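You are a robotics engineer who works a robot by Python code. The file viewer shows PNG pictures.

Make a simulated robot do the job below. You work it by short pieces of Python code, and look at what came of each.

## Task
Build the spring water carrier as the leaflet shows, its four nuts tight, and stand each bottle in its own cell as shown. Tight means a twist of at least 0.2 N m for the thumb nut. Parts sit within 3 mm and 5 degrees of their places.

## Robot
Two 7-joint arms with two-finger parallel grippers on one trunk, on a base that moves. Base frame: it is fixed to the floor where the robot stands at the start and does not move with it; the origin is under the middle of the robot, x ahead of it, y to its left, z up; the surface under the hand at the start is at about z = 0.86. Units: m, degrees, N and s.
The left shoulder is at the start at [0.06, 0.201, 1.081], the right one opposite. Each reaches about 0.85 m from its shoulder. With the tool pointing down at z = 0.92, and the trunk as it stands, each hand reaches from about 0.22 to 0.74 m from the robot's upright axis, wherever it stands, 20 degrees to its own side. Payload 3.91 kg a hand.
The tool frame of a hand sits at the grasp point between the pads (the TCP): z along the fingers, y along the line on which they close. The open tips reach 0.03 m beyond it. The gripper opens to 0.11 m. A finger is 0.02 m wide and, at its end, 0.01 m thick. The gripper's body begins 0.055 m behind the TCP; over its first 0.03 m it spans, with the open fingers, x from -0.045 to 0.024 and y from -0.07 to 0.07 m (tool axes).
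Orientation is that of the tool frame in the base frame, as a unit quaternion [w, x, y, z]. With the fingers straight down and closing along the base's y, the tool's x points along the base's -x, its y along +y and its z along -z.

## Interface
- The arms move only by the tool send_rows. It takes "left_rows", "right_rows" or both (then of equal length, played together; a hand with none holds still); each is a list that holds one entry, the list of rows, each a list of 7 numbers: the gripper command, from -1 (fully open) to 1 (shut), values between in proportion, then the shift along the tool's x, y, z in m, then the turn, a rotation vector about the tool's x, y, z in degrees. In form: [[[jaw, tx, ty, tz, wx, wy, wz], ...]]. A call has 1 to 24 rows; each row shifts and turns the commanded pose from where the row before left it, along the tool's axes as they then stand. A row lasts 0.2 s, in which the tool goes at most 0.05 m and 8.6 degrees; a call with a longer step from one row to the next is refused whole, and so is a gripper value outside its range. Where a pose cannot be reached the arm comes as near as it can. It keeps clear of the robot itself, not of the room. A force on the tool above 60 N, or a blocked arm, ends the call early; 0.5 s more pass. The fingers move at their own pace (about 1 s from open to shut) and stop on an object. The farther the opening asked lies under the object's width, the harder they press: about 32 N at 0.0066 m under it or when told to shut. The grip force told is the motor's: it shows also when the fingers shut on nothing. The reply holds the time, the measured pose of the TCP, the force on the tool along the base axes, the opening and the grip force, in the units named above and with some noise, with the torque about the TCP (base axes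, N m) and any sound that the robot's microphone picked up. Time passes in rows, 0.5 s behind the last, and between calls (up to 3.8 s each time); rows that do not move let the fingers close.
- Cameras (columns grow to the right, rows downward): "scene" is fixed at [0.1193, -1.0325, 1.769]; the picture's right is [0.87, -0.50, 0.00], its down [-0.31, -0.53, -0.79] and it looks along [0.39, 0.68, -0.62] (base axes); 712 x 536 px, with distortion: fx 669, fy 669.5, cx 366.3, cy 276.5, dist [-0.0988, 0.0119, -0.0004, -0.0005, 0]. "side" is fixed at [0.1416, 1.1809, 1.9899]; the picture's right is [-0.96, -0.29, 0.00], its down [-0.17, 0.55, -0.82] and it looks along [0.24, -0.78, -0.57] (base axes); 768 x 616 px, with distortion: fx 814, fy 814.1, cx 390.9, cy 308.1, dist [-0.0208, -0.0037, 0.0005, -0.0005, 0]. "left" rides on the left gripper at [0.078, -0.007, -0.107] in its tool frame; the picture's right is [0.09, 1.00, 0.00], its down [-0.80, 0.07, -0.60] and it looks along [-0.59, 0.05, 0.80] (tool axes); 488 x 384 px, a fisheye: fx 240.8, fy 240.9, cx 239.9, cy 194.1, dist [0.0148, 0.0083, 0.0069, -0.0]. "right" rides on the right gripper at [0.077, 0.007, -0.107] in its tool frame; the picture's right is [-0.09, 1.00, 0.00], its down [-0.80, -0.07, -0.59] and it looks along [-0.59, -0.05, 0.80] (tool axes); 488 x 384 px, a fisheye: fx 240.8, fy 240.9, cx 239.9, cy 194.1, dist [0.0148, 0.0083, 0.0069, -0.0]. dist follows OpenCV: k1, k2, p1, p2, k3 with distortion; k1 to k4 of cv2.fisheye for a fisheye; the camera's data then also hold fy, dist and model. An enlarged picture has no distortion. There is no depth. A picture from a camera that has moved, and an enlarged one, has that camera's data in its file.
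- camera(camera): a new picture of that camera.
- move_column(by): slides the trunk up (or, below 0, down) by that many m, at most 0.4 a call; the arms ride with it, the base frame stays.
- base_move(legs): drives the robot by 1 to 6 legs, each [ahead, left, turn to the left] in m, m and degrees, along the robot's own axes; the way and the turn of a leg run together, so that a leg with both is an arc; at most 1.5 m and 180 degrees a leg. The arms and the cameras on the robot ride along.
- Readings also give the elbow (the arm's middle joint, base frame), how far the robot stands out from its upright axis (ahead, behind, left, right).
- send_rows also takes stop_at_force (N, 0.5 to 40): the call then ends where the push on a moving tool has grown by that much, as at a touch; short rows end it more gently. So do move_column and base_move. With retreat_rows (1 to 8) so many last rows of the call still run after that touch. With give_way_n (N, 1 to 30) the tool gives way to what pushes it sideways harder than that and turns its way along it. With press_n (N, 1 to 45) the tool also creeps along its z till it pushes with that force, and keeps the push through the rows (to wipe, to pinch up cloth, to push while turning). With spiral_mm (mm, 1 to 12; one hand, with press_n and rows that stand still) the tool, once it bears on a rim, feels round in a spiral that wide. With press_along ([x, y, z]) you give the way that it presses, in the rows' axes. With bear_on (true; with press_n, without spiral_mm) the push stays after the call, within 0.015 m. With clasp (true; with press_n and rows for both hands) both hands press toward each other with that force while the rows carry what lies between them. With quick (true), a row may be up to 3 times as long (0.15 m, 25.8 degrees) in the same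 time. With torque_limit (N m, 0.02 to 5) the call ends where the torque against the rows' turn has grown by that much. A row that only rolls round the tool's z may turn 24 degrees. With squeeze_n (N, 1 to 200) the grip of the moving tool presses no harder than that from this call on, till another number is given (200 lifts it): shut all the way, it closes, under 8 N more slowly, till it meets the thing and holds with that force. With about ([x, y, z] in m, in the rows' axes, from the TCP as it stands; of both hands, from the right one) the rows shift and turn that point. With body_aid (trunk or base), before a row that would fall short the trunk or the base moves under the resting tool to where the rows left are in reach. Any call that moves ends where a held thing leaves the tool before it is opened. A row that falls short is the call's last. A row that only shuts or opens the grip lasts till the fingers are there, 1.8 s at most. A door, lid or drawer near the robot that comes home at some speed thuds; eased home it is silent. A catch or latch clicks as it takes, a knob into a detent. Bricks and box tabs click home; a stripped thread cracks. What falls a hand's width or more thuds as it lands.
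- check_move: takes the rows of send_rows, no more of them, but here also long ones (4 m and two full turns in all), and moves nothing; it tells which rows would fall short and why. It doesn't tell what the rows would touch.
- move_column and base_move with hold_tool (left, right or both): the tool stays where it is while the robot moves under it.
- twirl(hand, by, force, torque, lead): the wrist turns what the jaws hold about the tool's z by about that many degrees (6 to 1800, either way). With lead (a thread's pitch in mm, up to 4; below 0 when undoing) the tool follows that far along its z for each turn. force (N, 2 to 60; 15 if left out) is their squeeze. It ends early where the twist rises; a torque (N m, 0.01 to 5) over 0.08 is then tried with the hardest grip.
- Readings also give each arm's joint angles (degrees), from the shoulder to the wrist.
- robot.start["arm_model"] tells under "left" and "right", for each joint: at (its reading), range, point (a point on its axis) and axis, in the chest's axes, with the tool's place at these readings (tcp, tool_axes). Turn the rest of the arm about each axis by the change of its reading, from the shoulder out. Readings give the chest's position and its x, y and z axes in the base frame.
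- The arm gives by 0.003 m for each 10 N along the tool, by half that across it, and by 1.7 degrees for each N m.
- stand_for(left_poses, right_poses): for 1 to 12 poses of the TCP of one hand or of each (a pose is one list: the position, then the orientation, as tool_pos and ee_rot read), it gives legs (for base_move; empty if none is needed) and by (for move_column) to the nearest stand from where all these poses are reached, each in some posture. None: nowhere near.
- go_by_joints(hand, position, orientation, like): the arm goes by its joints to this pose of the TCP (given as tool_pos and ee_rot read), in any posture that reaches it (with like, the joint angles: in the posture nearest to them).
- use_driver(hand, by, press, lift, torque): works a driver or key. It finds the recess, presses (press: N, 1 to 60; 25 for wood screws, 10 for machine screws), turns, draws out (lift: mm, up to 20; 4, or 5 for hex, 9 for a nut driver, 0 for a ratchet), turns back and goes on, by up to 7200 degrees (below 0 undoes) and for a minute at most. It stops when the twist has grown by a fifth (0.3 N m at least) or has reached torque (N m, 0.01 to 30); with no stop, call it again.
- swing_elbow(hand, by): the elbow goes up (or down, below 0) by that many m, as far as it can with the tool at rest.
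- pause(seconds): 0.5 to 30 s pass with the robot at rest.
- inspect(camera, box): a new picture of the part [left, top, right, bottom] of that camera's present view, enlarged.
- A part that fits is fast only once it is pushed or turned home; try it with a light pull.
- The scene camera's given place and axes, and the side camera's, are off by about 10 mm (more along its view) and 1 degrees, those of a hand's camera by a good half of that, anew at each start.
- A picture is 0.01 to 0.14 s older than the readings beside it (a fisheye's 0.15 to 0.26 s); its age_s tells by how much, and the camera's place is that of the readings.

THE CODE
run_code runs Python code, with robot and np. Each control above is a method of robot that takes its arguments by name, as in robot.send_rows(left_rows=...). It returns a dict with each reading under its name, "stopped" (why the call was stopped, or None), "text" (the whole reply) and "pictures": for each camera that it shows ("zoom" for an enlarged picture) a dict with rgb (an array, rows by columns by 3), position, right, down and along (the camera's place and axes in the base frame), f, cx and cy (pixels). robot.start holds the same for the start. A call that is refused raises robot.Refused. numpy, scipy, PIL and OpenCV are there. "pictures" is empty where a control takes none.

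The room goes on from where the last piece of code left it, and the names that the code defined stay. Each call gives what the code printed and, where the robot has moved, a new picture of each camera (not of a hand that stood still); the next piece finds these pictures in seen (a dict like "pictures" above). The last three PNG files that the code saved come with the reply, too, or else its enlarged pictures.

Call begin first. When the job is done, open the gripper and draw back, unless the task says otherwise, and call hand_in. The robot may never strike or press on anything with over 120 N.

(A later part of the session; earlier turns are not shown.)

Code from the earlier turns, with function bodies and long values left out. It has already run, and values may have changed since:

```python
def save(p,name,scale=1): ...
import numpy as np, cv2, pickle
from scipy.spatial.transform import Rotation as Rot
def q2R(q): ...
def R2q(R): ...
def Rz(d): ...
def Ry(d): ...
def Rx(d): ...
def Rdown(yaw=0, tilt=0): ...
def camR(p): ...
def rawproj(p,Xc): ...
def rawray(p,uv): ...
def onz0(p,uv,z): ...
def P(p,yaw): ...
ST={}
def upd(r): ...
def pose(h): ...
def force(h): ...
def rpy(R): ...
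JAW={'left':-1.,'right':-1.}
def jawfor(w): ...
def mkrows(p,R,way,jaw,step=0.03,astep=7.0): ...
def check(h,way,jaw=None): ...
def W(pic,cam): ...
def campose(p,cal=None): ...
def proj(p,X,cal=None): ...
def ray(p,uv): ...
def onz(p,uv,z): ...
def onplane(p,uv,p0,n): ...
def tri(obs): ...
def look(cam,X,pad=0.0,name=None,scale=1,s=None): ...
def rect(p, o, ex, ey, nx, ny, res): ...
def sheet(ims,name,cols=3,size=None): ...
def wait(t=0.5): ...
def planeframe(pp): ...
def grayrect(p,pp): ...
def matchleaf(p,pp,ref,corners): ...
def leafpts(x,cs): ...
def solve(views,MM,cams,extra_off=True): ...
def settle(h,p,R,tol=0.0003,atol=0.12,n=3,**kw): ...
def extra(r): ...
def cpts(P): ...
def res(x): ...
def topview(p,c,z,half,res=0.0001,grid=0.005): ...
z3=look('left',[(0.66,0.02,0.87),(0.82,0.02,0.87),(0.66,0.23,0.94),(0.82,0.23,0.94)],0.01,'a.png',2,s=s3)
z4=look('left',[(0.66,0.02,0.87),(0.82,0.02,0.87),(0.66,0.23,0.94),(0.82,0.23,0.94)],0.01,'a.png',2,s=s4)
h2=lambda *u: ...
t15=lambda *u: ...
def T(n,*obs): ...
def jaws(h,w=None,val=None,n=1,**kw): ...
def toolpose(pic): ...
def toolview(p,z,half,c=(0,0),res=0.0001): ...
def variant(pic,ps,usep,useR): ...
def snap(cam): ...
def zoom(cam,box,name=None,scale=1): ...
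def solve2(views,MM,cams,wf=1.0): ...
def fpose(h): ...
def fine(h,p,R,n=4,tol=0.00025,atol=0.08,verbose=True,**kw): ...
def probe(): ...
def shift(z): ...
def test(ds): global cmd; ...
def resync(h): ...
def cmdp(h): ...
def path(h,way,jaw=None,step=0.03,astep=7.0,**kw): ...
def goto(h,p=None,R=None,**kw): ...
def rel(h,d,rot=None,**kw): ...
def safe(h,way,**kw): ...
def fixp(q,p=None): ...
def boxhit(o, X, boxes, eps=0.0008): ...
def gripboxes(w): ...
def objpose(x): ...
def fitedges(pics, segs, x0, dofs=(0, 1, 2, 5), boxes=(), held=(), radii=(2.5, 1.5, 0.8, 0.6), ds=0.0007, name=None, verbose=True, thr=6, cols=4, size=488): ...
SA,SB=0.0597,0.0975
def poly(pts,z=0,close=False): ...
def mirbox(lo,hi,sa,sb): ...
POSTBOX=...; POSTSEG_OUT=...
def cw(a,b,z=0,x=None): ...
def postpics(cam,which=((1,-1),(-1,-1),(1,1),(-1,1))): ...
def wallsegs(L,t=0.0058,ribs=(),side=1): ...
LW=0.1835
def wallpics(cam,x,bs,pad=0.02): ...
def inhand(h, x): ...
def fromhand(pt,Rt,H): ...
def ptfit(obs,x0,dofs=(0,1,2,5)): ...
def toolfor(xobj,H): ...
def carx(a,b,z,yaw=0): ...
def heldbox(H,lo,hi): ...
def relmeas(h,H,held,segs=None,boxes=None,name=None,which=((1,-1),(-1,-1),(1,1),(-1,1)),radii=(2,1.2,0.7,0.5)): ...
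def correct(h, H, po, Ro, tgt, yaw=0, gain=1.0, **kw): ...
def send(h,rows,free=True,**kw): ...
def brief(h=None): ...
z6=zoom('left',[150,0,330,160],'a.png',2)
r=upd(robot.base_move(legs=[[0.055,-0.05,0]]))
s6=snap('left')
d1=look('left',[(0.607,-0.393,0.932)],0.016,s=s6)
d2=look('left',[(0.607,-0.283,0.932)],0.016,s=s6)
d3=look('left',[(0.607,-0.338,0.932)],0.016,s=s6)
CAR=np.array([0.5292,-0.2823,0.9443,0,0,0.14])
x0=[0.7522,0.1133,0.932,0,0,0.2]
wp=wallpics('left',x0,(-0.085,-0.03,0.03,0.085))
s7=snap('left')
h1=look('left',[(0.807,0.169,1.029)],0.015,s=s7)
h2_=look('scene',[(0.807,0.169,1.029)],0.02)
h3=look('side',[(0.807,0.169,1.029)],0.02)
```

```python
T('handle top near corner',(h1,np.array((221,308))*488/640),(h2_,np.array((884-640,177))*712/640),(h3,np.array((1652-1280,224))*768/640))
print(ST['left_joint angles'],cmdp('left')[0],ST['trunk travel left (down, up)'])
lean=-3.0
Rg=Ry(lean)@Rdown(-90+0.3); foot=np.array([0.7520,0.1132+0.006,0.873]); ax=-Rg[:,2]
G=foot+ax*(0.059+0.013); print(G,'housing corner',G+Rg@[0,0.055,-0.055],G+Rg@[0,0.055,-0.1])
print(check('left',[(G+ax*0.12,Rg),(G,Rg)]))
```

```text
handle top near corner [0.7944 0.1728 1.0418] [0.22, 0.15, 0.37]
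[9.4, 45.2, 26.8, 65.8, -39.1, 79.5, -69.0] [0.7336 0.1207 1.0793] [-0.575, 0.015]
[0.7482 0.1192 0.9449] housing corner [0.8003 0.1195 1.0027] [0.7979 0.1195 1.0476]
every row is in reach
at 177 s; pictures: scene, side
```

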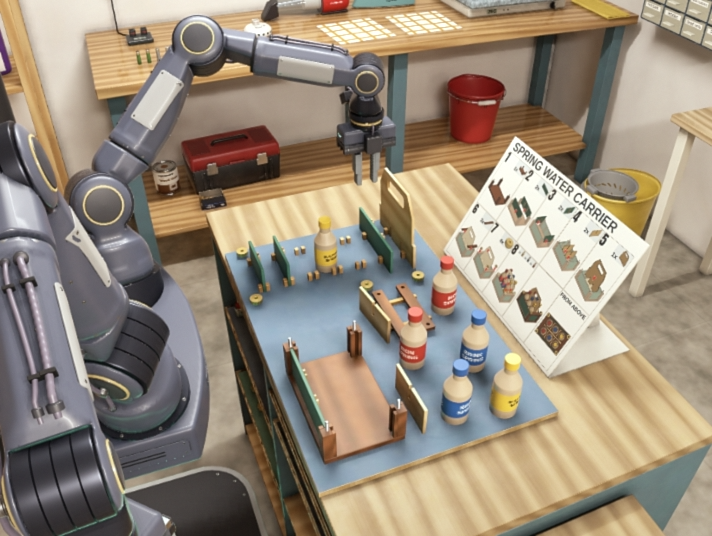

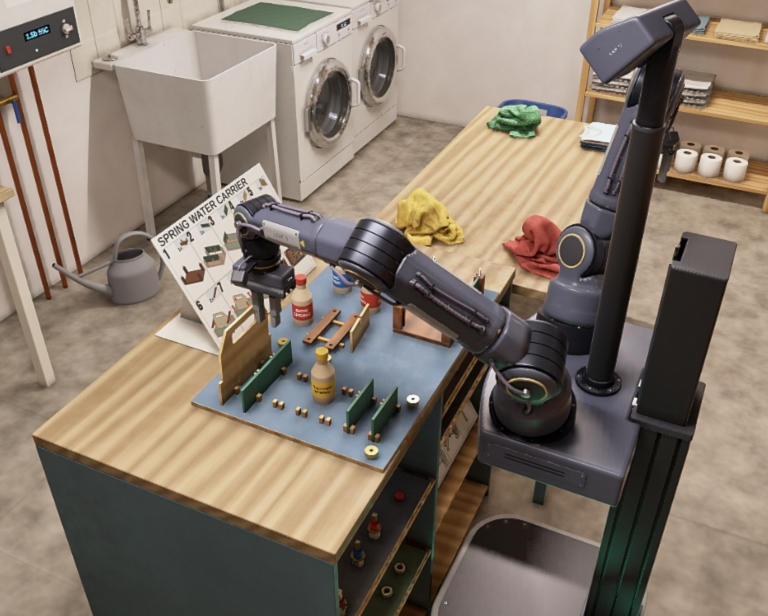

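```python
print('handle foot',onz(z3,h2(261,73),0.873),onz(z4,h2(648,341),0.873))
safe('left',[((0.755,0.113,1.08),Rdown(-90)),((0.762,0.113,1.058),Rdown(-90))]); brief('left')
r=goto('left',(0.789,0.113,1.058),stop_at_force=2,step=0.002); brief('left')
wait(1); e1=look('scene',[(0.8,0.113,1.0)],0.06)
goto('left',(0.745,0.119,1.07),step=0.01); wait(1)
h1=look('left',[(0.807,0.169,1.042)],0.015); h2_=look('scene',[(0.807,0.169,1.042)],0.02); h3=look('side',[(0.807,0.169,1.042)],0.02)
sheet([h1,h2_,h3,e1],'b.png',2,640)
```

```text
handle foot [0.8038 0.0211 0.873 ] [0.8027 0.2064 0.873 ]
left p [0.76   0.1142 1.0582] rpy [  0.     0.   -89.53] F [ 0.2  0.3 -0.7] T [-0.01 -0.    0.  ] w 0.0238 gf 0.1
left p [0.7881 0.1128 1.0581] rpy [  0.     0.   -89.69] F [-0.4  0.5  0.2] T [-0.02 -0.   -0.03] w 0.0238 gf 0.1
at 184 s; pictures: scene, left, side, b.png
```

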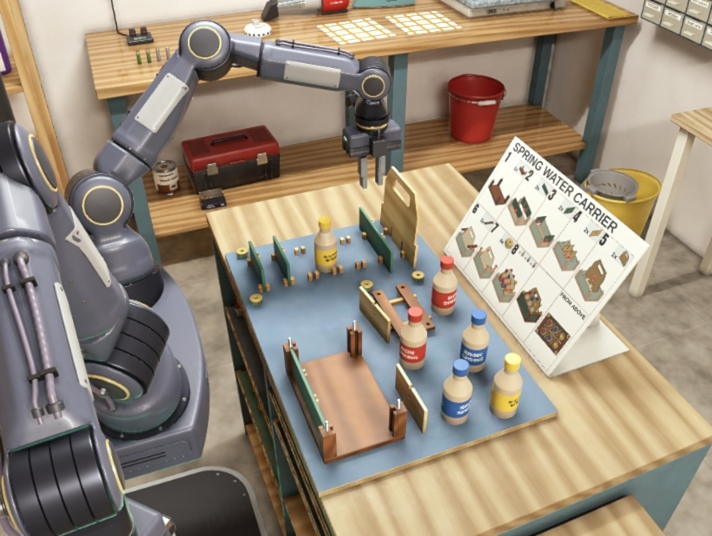

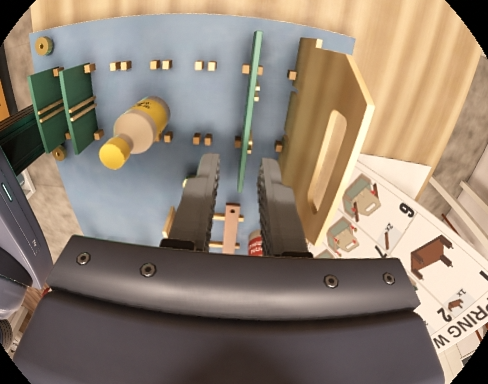

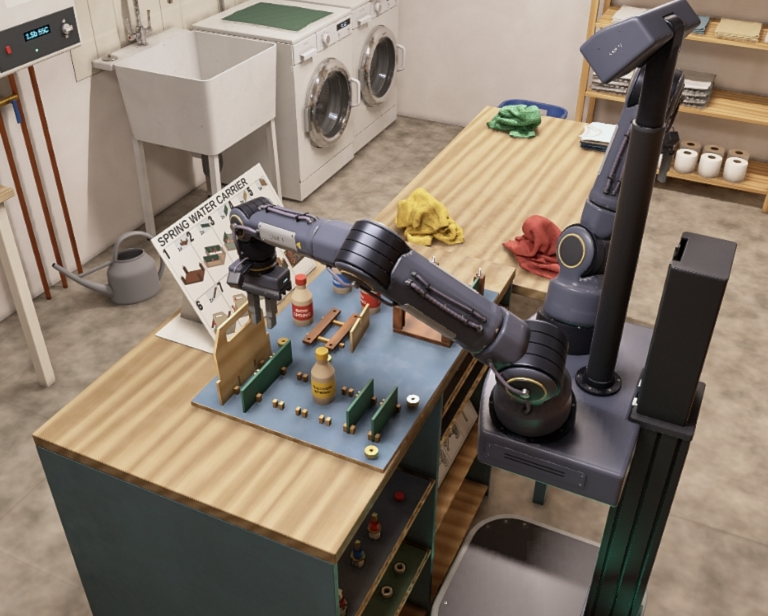

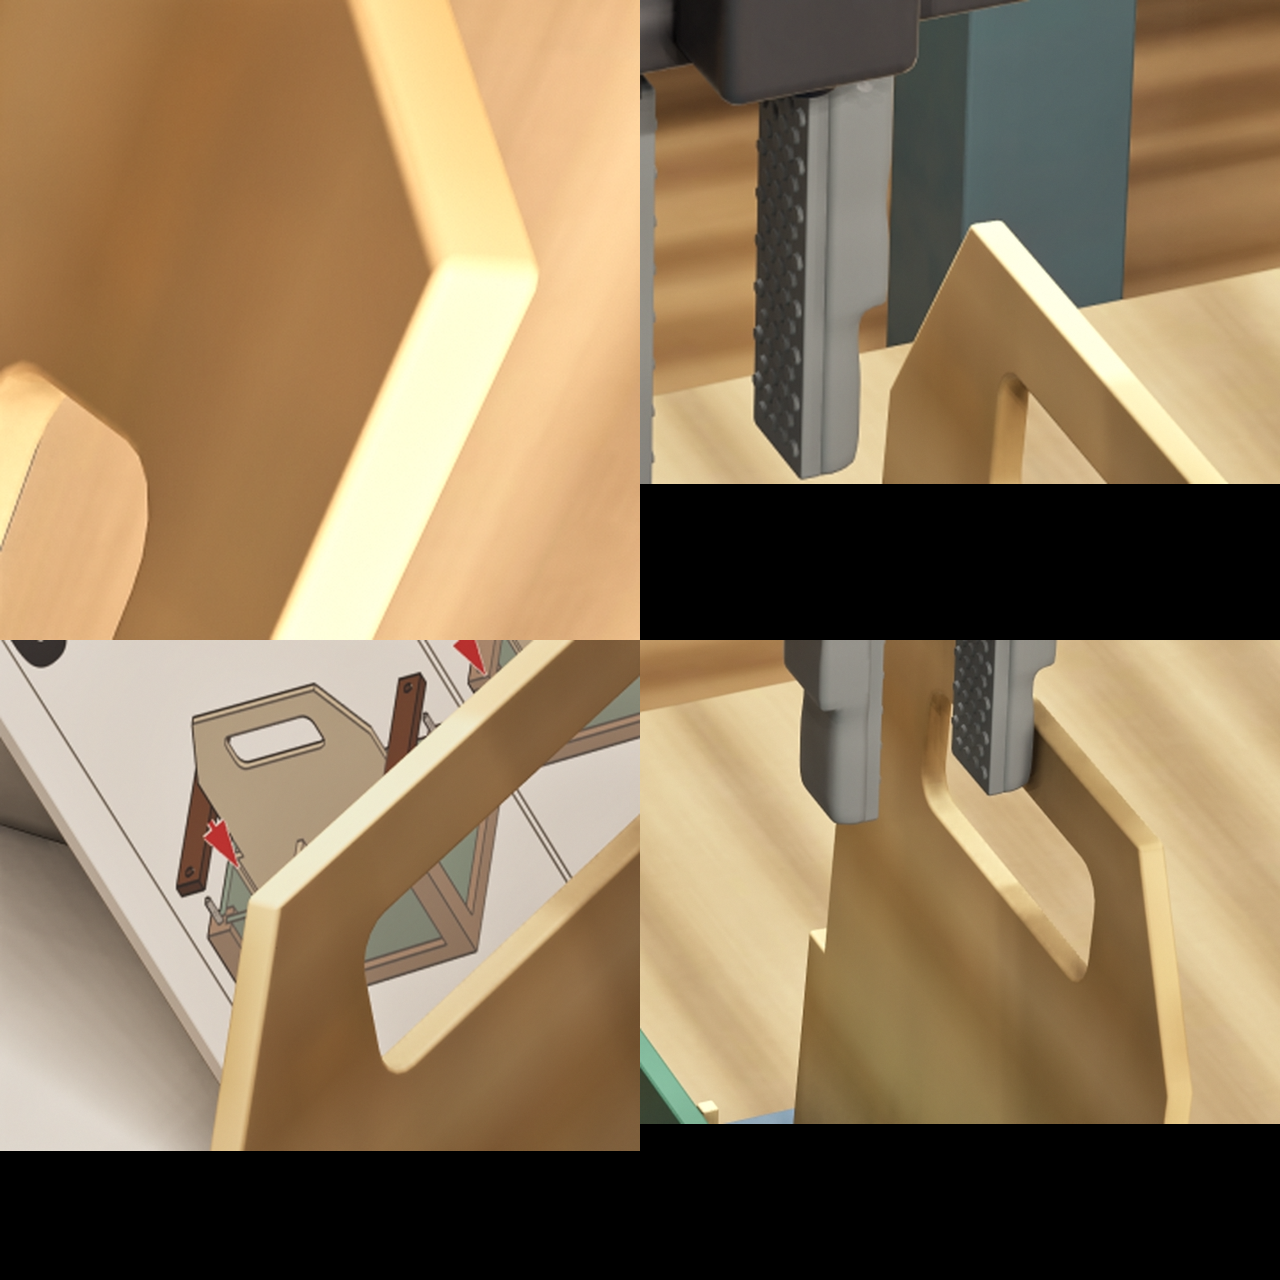

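```python
X=T('handle top near corner',(h1,np.array((434,266))*488/640),(h2_,np.array((971-640,226))*712/640),(h3,np.array((281,909-640))*768/640))
assert X[0]>0.81
lean=-1.5
Rg=Ry(lean)@Rdown(-90+0.3); foot=np.array([0.7520,0.1132+0.006,0.873]); ax=-Rg[:,2]
G=foot+ax*(0.059+0.012); print(G,'housing corner',G+Rg@[0,0.055,-0.055],'handle face there',0.8033+(X[0]-0.8033)*0.76)
safe('left',[(G+ax*0.11,Rg)]); brief('left')
r=goto('left',G+ax*0.04,stop_at_force=3,step=0.005); brief('left')
r=goto('left',G,stop_at_force=3,step=0.005); brief('left')
e1=look('scene',[(0.77,0.113,0.97)],0.08,'a.png',1.4)
```

```text
handle top near corner [0.8111 0.1733 1.0416] [0.67, 0.22, 0.79]
[0.7501 0.1192 0.944 ] housing corner [0.8037 0.1195 1.0004] handle face there 0.8092497148065071
left p [0.7456 0.1193 1.0542] rpy [  1.63  -0.04 -89.78] F [-0.3 -0.6 -0.4] T [-0.01  0.04 -0.01] w 0.0238 gf 0.0
left p [0.7484 0.1214 0.9818] rpy [  1.54   0.03 -89.77] F [-1.2  0.4  0. ] T [-0.04 -0.03  0.  ] w 0.0238 gf 0.2
left p [0.7495 0.1184 0.943 ] rpy [  1.62   0.11 -89.61] F [-0.1 -0.2 -0.1] T [ 0.02 -0.02  0.03] w 0.0238 gf 0.1
at 190 s; pictures: scene, left, side, a.png
```

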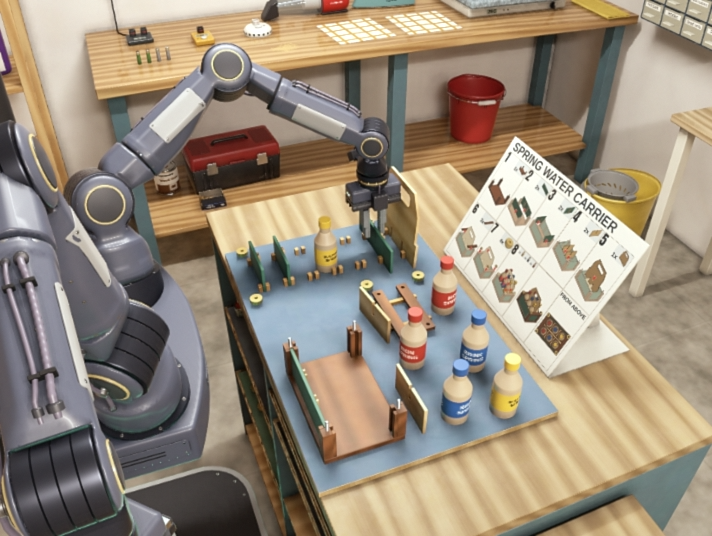

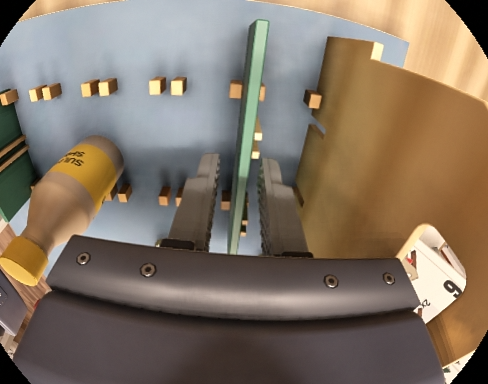

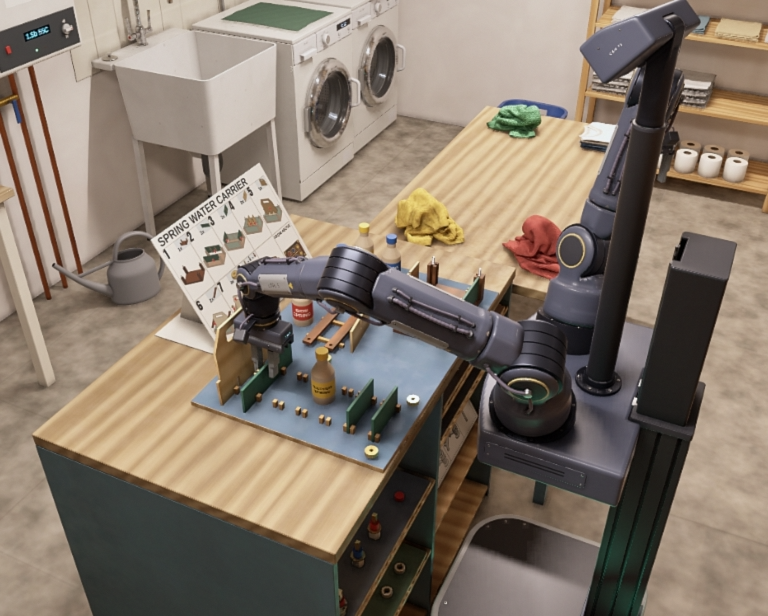

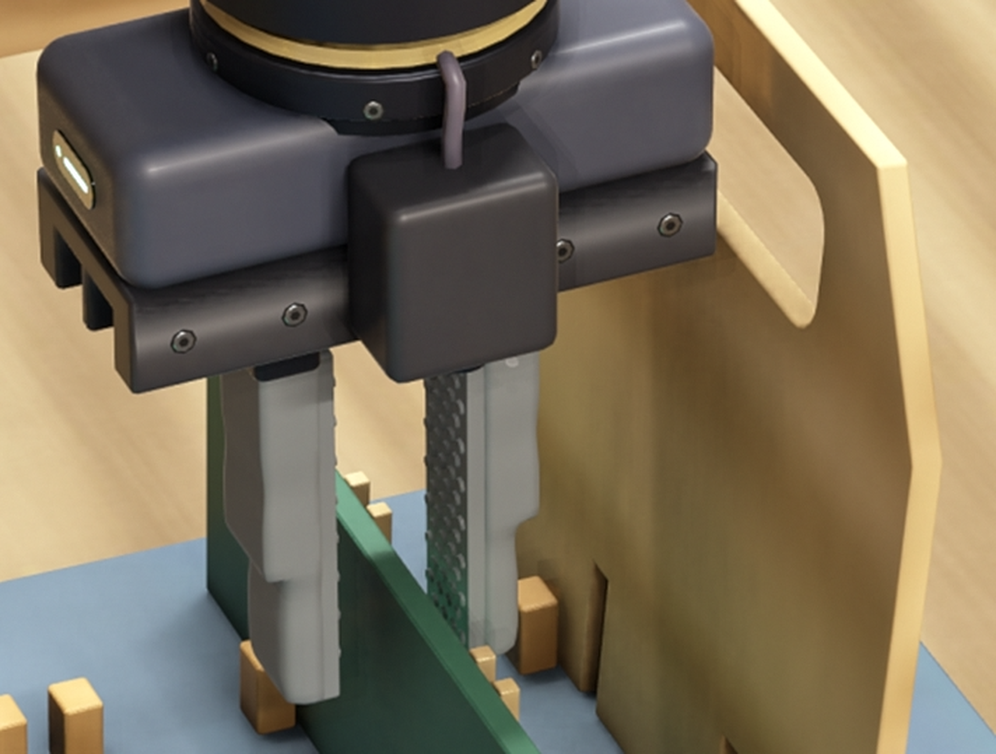

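```python
def edgescore(pics,segs,x,ims=None):
    t,R=objpose(x); P=[];Tn=[]
    for a,b in segs:
        a=np.array(a,float);b=np.array(b,float);L=np.linalg.norm(b-a);n=max(4,min(40,int(L/0.0007)))
        for u in np.linspace(0.0006/L,1-0.0006/L,n): P.append(a+u*(b-a)); Tn.append((b-a)/L)
    P=np.array(P);Tn=np.array(Tn); sc_=0
    for p,im in zip(pics,ims):
        X=t+P@R.T; uv=proj(p,X); tg=proj(p,X+1e-4*Tn@R.T)-uv; tg/=np.linalg.norm(tg,axis=1)[:,None]; nr=np.c_[-tg[:,1],tg[:,0]]
        ok=(uv[:,0]>4)&(uv[:,0]<im.shape[1]-4)&(uv[:,1]>4)&(uv[:,1]<im.shape[0]-4)
        if not ok.any(): continue
        g=np.stack([uv[ok]+2.5*nr[ok],uv[ok]-2.5*nr[ok]],1).astype(np.float32)-0.5
        pr=cv2.remap(im,g[...,0],g[...,1],cv2.INTER_LINEAR); sc_+=np.minimum(60,np.linalg.norm(pr[:,0]-pr[:,1],axis=1)).sum()
    return sc_
def holdfit(h,segs,H0,bs,name='a.png',rng=4,pad=0.015):
    wait(0.5); pt,Rt=toolpose(snap(h)); x0=fromhand(pt,Rt,H0)
    wp=wallpics(h,x0,bs,pad); ims=[cv2.GaussianBlur(p['rgb'].astype(np.float32),(0,0),1.5) for p in wp]
    t,R=objpose(x0); best=max(((edgescore(wp,segs,np.r_[t+R@[0,b/1000,z/1000],x0[3:]],ims),b,z) for b in np.arange(-rng,rng+.1,0.4) for z in np.arange(-rng,rng+.1,0.5)))
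    x1=np.r_[t+R@[0,best[1]/1000,best[2]/1000],x0[3:]]
    w=fitedges(wp,segs,x1,radii=(0.6,0.4,0.4),name=name); H=inhand(wp[0],w)
    print('  in hand',(H[0]*1000).round(2),np.degrees(Rot.from_matrix(H0[1].T@H[1]).as_rotvec()).round(2)); return H
Rgrasp=fpose('left')[1]
jaws('left',val=1); wait(); brief('left')
r=rel('left',ax*0.025,stop_at_force=8,step=0.005); brief('left')
p,R=cmdp('left'); safe('left',[(p+[-0.02,0,0.04],R),((0.70,0.119,1.10),Rdown(-90))]); brief('left')
H0=(np.array([-0.0055,0,0.011]),Rdown(-90).T)
HW=holdfit('left',wallsegs(LW,ribs=(-0.0297,0.0297)),H0,(0.085,0.06,0.03))
print('tool tilt along the wall at the grasp',np.degrees(np.arcsin(Rgrasp[2,0])))
```

```text
left p [0.7498 0.1191 0.9443] rpy [  1.63  -0.05 -89.61] F [ 1.1 -0.2 -0.7] T [ 0.02 -0.07 -0.04] w 0.0049 gf 32.2
left p [0.75   0.1207 0.9689] rpy [  1.54   0.03 -89.69] F [-0.7  0.1 -1.5] T [0.01 0.01 0.03] w 0.0049 gf 32.2
left p [0.6991 0.1191 1.1027] rpy [  0.11  -0.4  -90.01] F [ 0.2  0.  -0.1] T [-0.01  0.02  0.02] w 0.0049 gf 32.1
  fit [ 699.26  113.5  1089.13] [-0.34 -0.05  0.14] n [36, 41, 66] med 0.022
  in hand [-5.84 -0.04 13.21] [ 0.   -0.    0.12]
tool tilt along the wall at the grasp -0.02549619396060608
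at 196 s; pictures: scene, left, side, a.png
```

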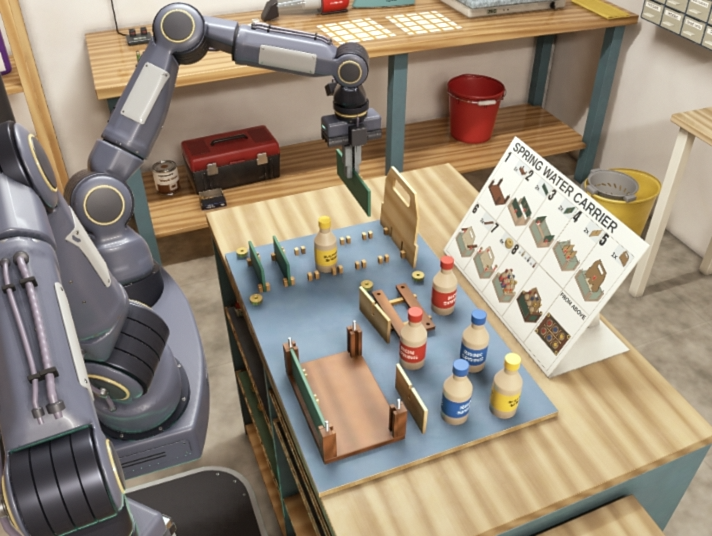

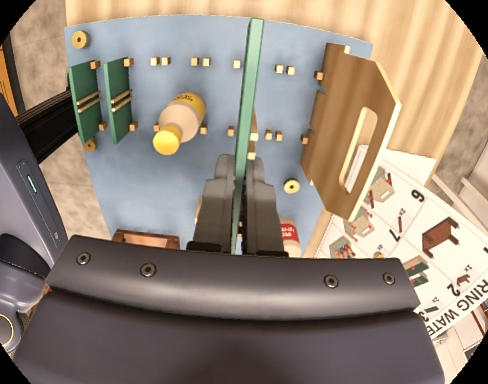

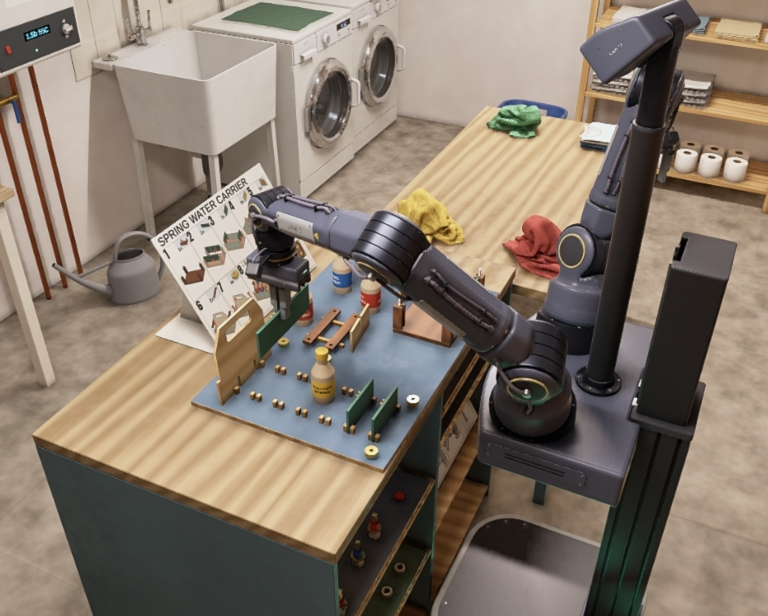

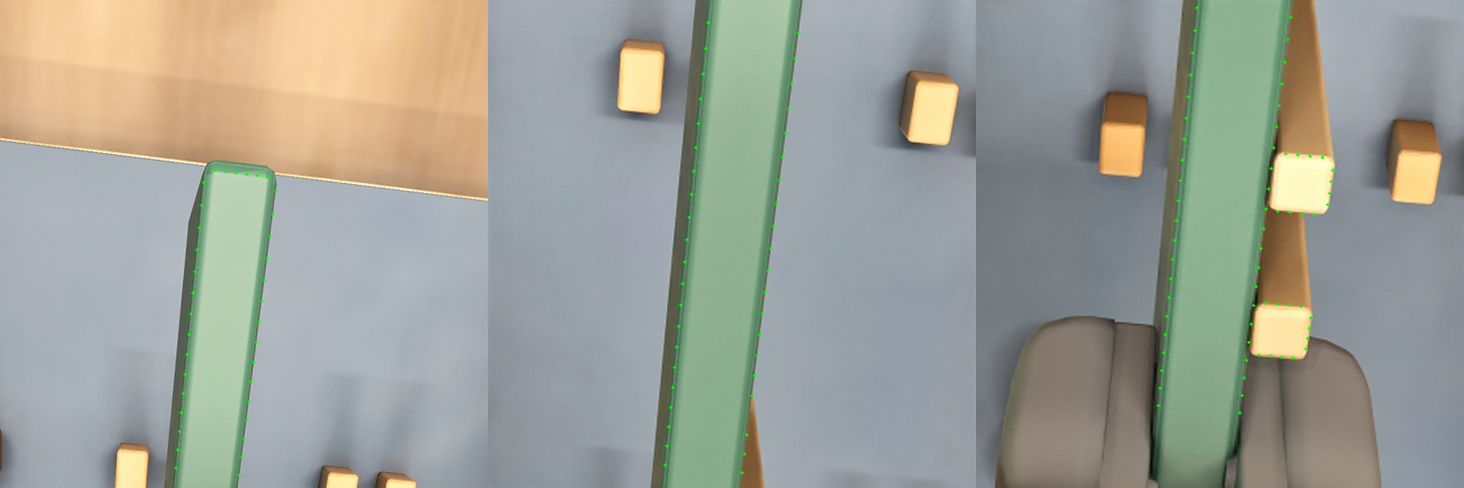

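```python
wait(); pt,Rt=toolpose(snap('left')); x0=fromhand(pt,Rt,HW); wp=wallpics('left',fromhand(pt,Rt,H0),(0.085,0.06,0.03),0.015)
x1=ptfit([(wp[0],(241,162),(0,LW/2,0)),(wp[2],(325,183),(0.0049,0.03505,0)),(wp[2],(305,331),(0.0049,0.02435,0))],x0)
w=fitedges(wp,wallsegs(LW,ribs=(-0.0297,0.0297)),x1,dofs=(0,5),radii=(0.4,0.4),name='b.png'); HW=inhand(wp[0],w); print(HW[0]*1000)
HB=[heldbox(HW,(-0.003,-LW/2,-0.06),(0.007,LW/2,0))]
pT,RT=toolfor(carx(SA,0,0.059+0.028,180),HW); print(pT,rpy(RT))
safe('left',[((0.62,0.05,1.10),Rdown(-90)),((0.60,-0.08,1.10),Rdown(0)),((pT[0],pT[1],1.10),RT),(pT,RT)]); brief('left')
po,Ro,x=relmeas('left',HW,HB,name='a.png')
```

```text
ptfit [ 699.22  114.09 1090.2 ] [-0.34 -0.04  0.27] 0.1
  fit [ 699.1   114.09 1090.2 ] [-0.34 -0.04  0.12] n [36, 42, 67] med 0.021
[-5.2562 -0.1325 12.0762]
[ 0.5888 -0.2874  1.0434] [-0.0006 -0.0001 90.0381]
left p [ 0.5879 -0.2887  1.0439] rpy [ 0.15  0.17 89.9 ] F [ 0.2 -0.2 -0.6] T [ 0.03 -0.04  0.01] w 0.0049 gf 31.8
  fit [ 528.76 -282.3   944.16] [0.   0.   0.12] n [80, 102, 0, 98] med 0.042
  part in carrier frame [59.21 -1.14 87.44] [  0.18  -0.15 179.84]  cmd-est [ 0.8  0.8 -0.2]
at 204 s; pictures: scene, left, side, b.png, a.png
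```

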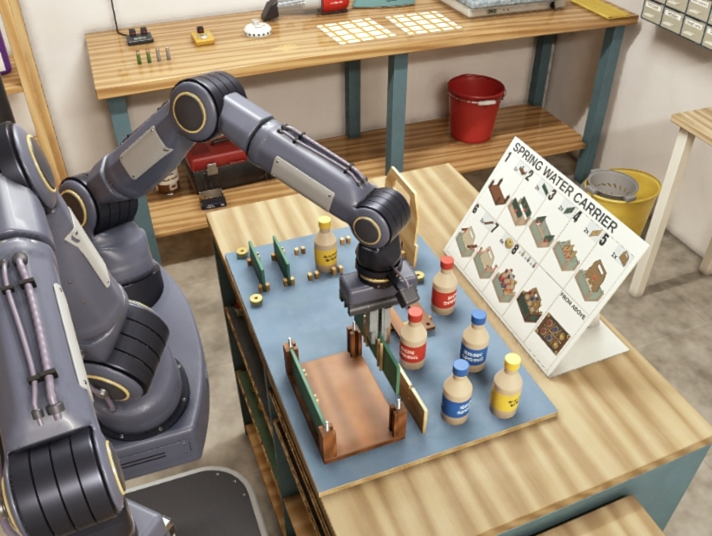

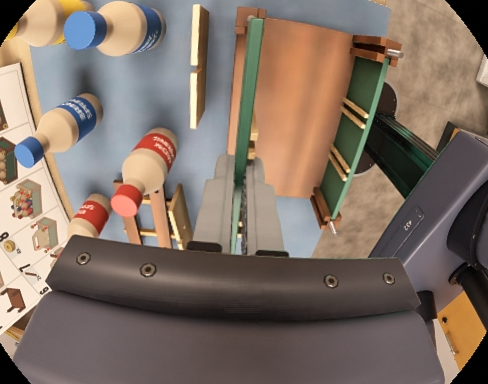

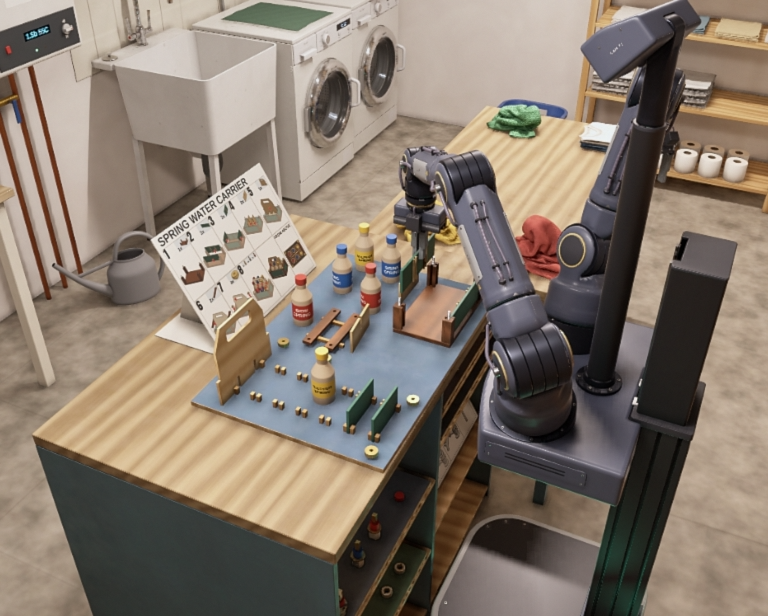

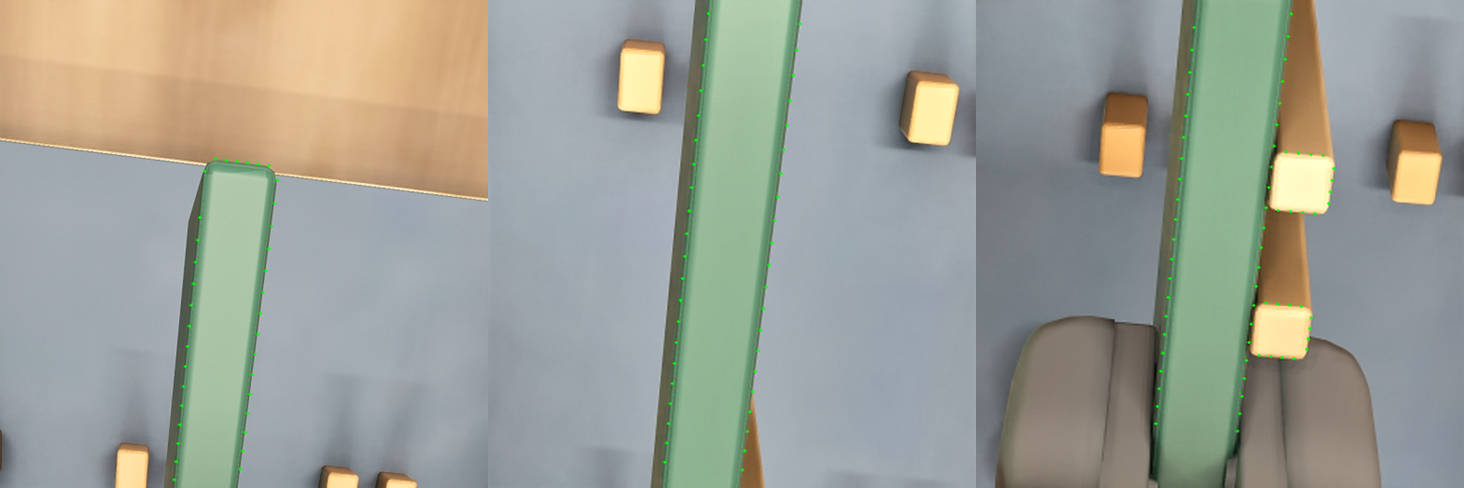

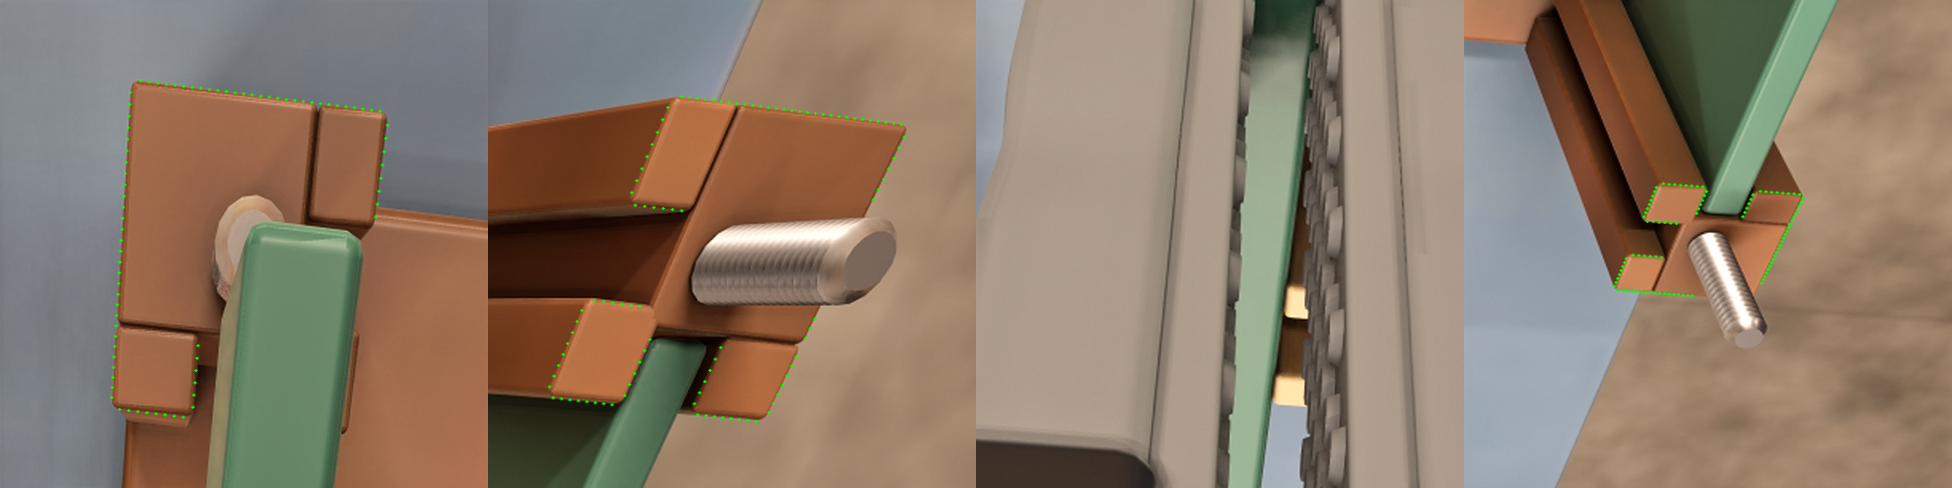

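```python
def align(h,H,held,a,b,zs,yaw,gains=(0.8,0.5,0.35),first=None,**kw):
    for i,(z,g) in enumerate(zip(zs,gains)):
        po,Ro,x=first if (i==0 and first) else relmeas(h,H,held,**kw)
        r=correct(h,H,po,Ro,(a,b,z),yaw,gain=g,stop_at_force=3,step=0.005)
        if r['stopped']: brief(h); return False
    return True
def path(h,way,jaw=None,step=0.03,astep=7.0,**kw):
    if jaw is None: jaw=JAW[h]
    p,R=cmdp(h); rows=mkrows(p,R,way,jaw,step,astep)
    nch=int(np.ceil(len(rows)/24)); sz=int(np.ceil(len(rows)/nch))
    for i in range(0,len(rows),sz):
        r=send(h,rows[i:i+sz],**kw)
        if r['stopped']: print('  STOPPED',r['stopped'][:90]); break
    return r
if align('left',HW,HB,SA,0,(0.072,0.066,0.0625),180,first=(po,Ro,x)):
    r=rel('left',(0,0,-0.012),stop_at_force=4,step=0.001,free=False); brief('left')
po,Ro,x=relmeas('left',HW,HB)
e1=look('scene',[cw(SA,-0.092,0.005)],0.016); e2=look('side',[cw(SA,0.092,0.005)],0.016)
sheet([e1,e2],'b.png',2,660)
```

```text
fit [ 528.88 -282.16  944.79] [0.   0.   0.23] n [84, 102, 0, 97] med 0.056
  part in carrier frame [60.08 -0.07 71.6 ] [  0.2   -0.2  179.86]  cmd-est [ 0.2  0.4 -0.4]
  fit [ 529.43 -283.    943.67] [0.   0.   0.12] n [78, 102, 0, 97] med 0.053
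  part in carrier frame [59.95  0.41 66.36] [  -0.3    -0.06 -179.64]  cmd-est [-0.2  0.9  0.4]
left p [ 0.5886 -0.2872  1.0067] rpy [-0.16 -0.01 90.22] F [ 0.4  0.3 -0.3] T [ 0.02 -0.01 -0.01] w 0.0049 gf 32.3
  fit [ 529.07 -282.04  943.81] [0.   0.   0.06] n [58, 102, 0, 43] med 0.042
  part in carrier frame [59.52 -0.3  50.65] [   0.06    0.21 -179.74]  cmd-est [0.8 0.4 0. ]
at 211 s; pictures: scene, left, side, b.png
```

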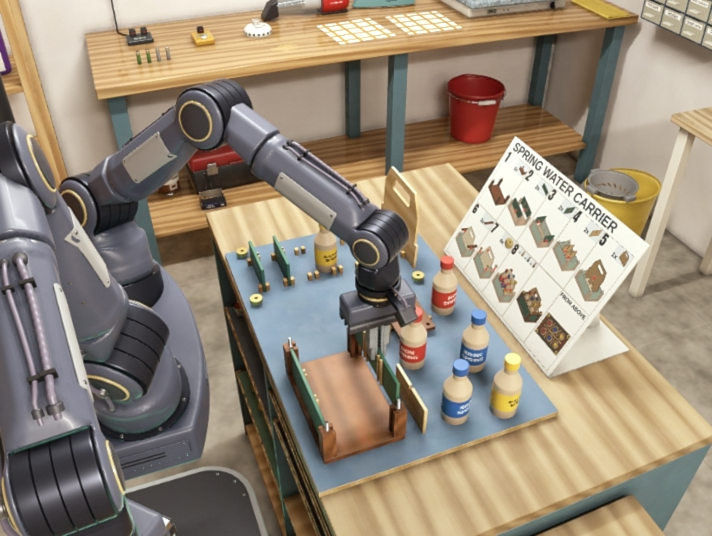

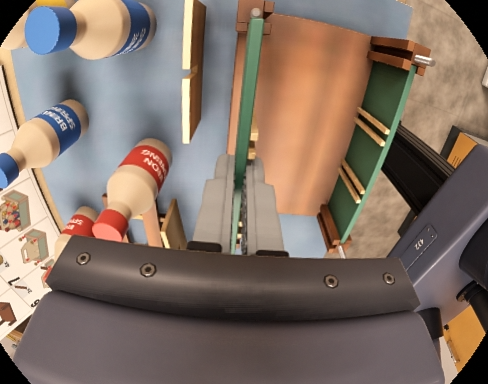

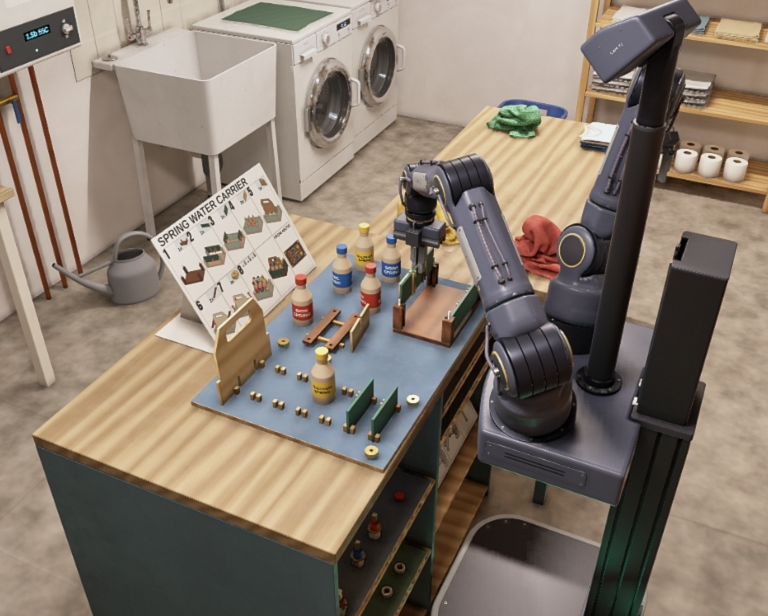

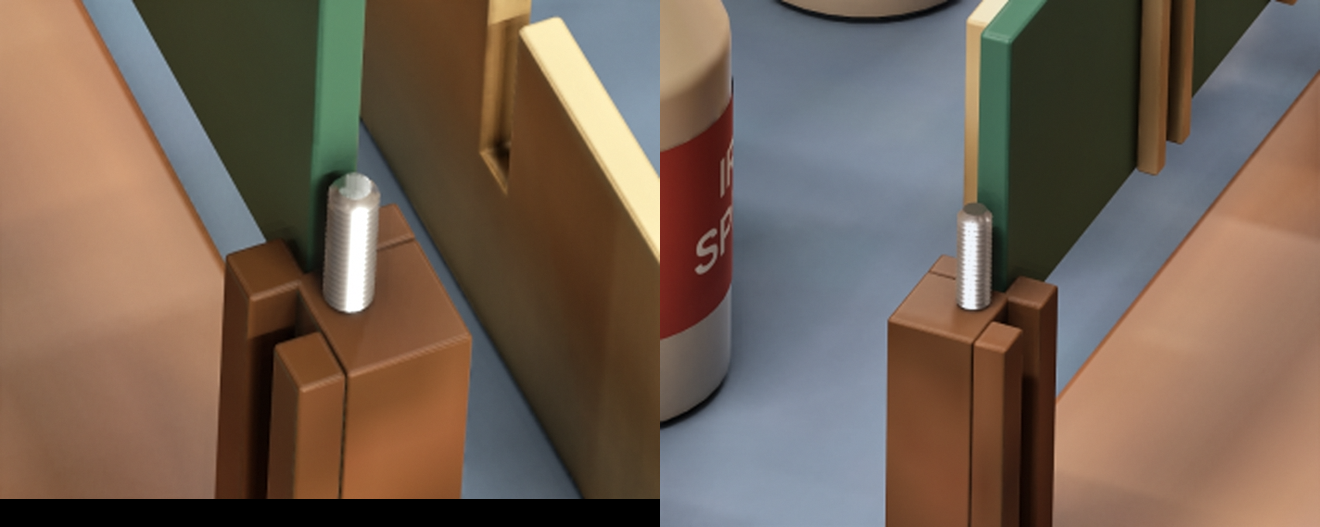

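```python
def seat(h,d,F=6):
    p0=pose(h)[0]
    r=rel(h,(0,0,-d),stop_at_force=F,step=0.0025,free=False); brief(h); return r
seat('left',0.056)
p=pose('left')[0]; print('wall top over post top',(p[2]-HW[0][2]-CAR[2])*1000)
assert abs(p[2]-HW[0][2]-CAR[2])<0.003
jaws('left',0.024); rel('left',(0,0,0.04),step=0.01,stop_at_force=5)
e1=look('scene',[cw(0,0,-0.02)],0.11,'b.png',1.4)
safe('left',[((0.588,-0.287,1.07),Rdown(90)),((0.54,-0.05,1.07),Rdown(90)),((0.537,0.113,1.02),Rdown(90))]); wait(); brief('left')
EW=0.1083; ESEG=wallsegs(EW,ribs=(0,))
x0=[0.537,0.1133,0.932,0,0,0.2]
wp=wallpics('left',x0,(-0.048,0,0.048))
e2=fitedges(wp,ESEG,x0,name='a.png')
```

```text
STOPPED stopped in row 23 (left hand): the force on the tool changed by as much as was asked; the 
left p [ 0.5881 -0.2886  0.9566] rpy [-0.16 -0.01 90.15] F [ 0.7 -0.9 -1.5] T [ 0.04 -0.04 -0.03] w 0.0049 gf 32.0
wall top over post top 0.2237714419954795
left p [0.536  0.1124 1.0198] rpy [-0.16 -0.01 90.15] F [0.2 0.1 0.5] T [-0.    0.03  0.03] w 0.0238 gf 0.1
  fit [536.81 113.38 931.89] [0.   0.   0.38] n [65, 149, 99] med 0.082
at 223 s; pictures: scene, left, side, b.png, a.png
```

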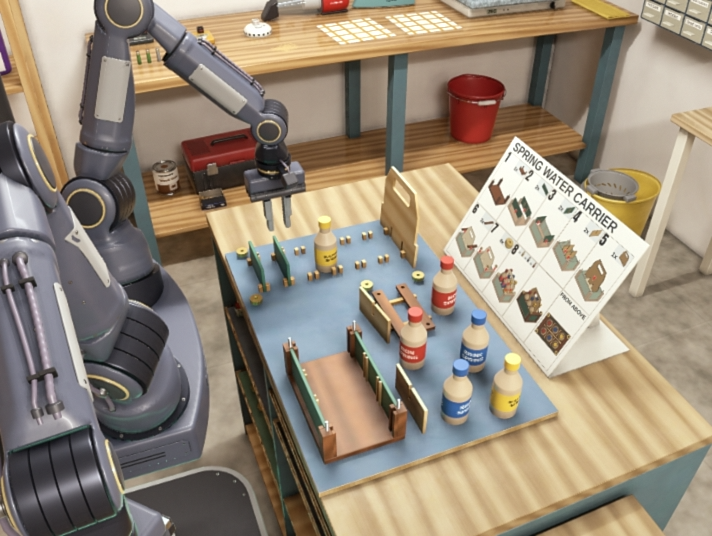

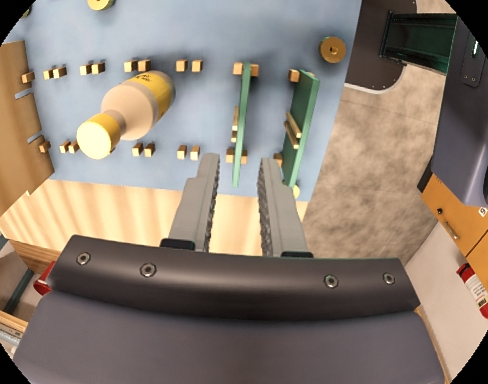

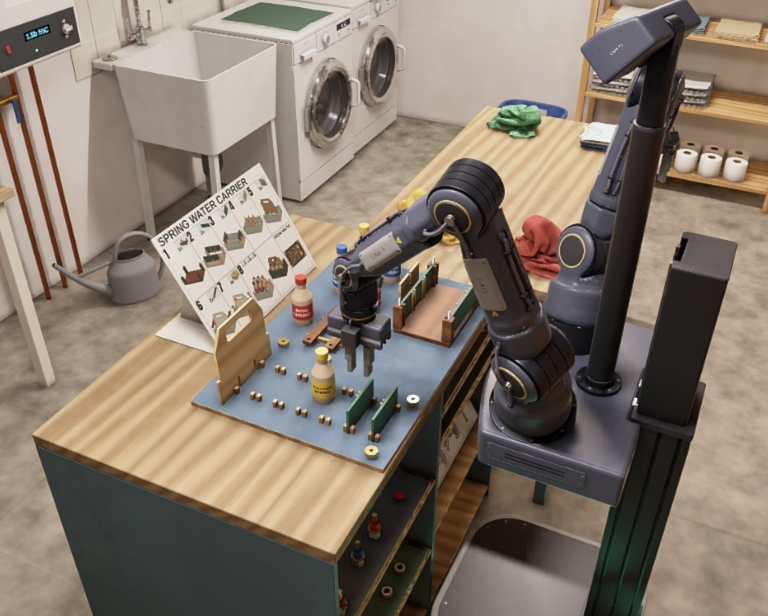

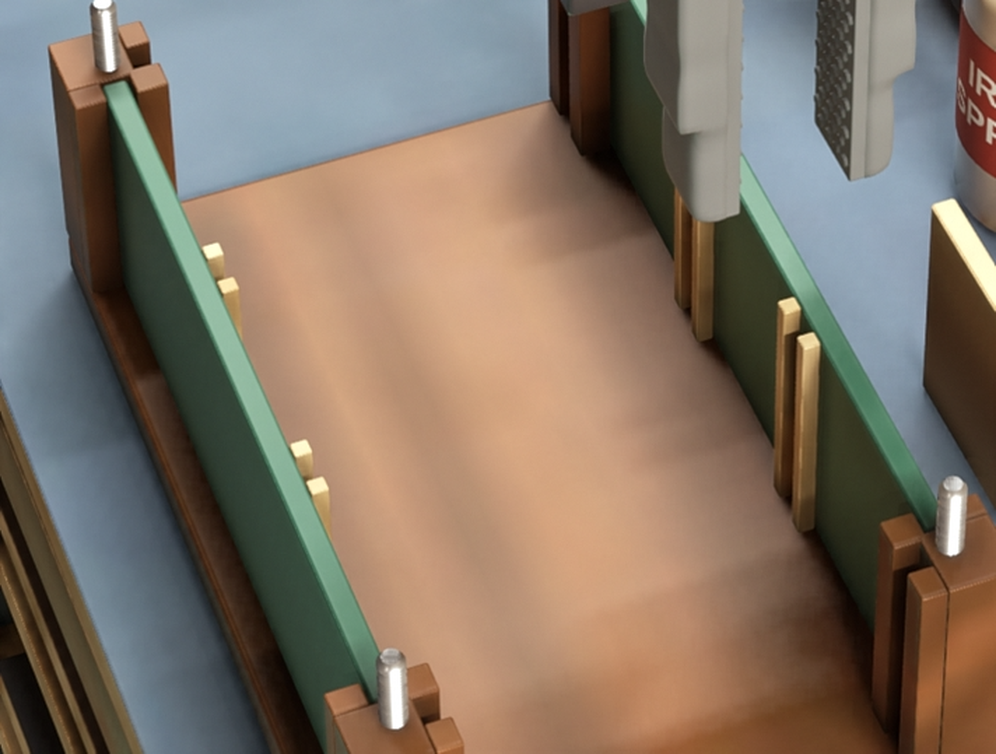

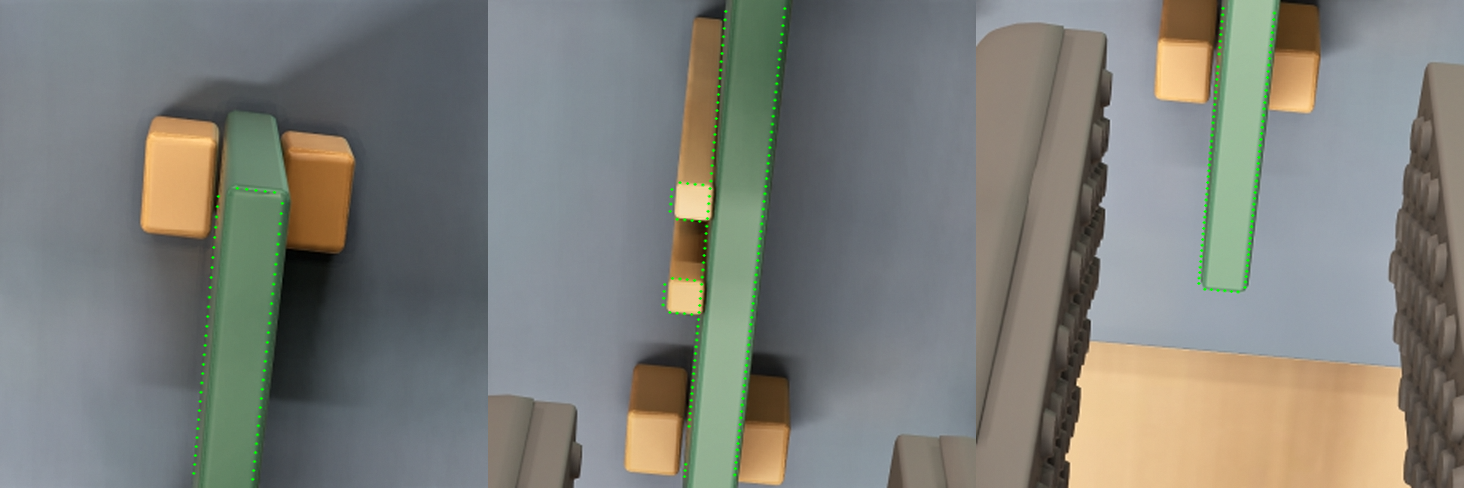

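```python
def grab(h,G,R,lift=0.025,pre=0.03):
    goto(h,np.array(G)+[0,0,pre],R,step=0.015); r=goto(h,G,stop_at_force=4,step=0.005); brief(h)
    if r['stopped']: raise Exception('touch on the way down')
    Rg=fpose(h)[1]; jaws(h,val=1); wait(); brief(h)
    r=rel(h,(0,0,lift),stop_at_force=8,step=0.005); brief(h)
    print('  tool tilt along the part at the grasp',np.degrees(np.arcsin(Rg[2,0])).round(2))
    if r['stopped']: raise Exception('stuck on lifting')
    return Rg
Rg=grab('left',(0.538,0.1134,0.944),Rdown(90.25))
rel('left',(0,0,0.06)); wait()
H0=(np.array([0,0.002,0.012]),Rdown(90).T)
pt,Rt=toolpose(snap('left')); x0=fromhand(pt,Rt,H0); wp=wallpics('left',x0,(-0.052,-0.03,-0.005),0.015)
sheet(wp,'a.png',3,640)
e1=look('scene',[pt-[0,0,0.03]],0.06,'b.png',1.2)
```

```text
left p [0.5378 0.1136 0.9427] rpy [-0.16 -0.01 90.15] F [ 0.   0.4 -0.7] T [ 0.01  0.01 -0.01] w 0.0238 gf 0.1
left p [0.5375 0.1132 0.9425] rpy [-0.07 -0.09 90.15] F [ 0.5 -0.6  1.1] T [ 0.04  0.01 -0.03] w 0.009 gf 32.0
left p [0.5363 0.1135 0.9677] rpy [-0.16 -0.01 90.15] F [ 0.2 -0.5 -1. ] T [ 0.03 -0.01  0.  ] w 0.009 gf 32.0
  tool tilt along the part at the grasp 0.04
at 231 s; pictures: scene, left, side, a.png, b.png
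```

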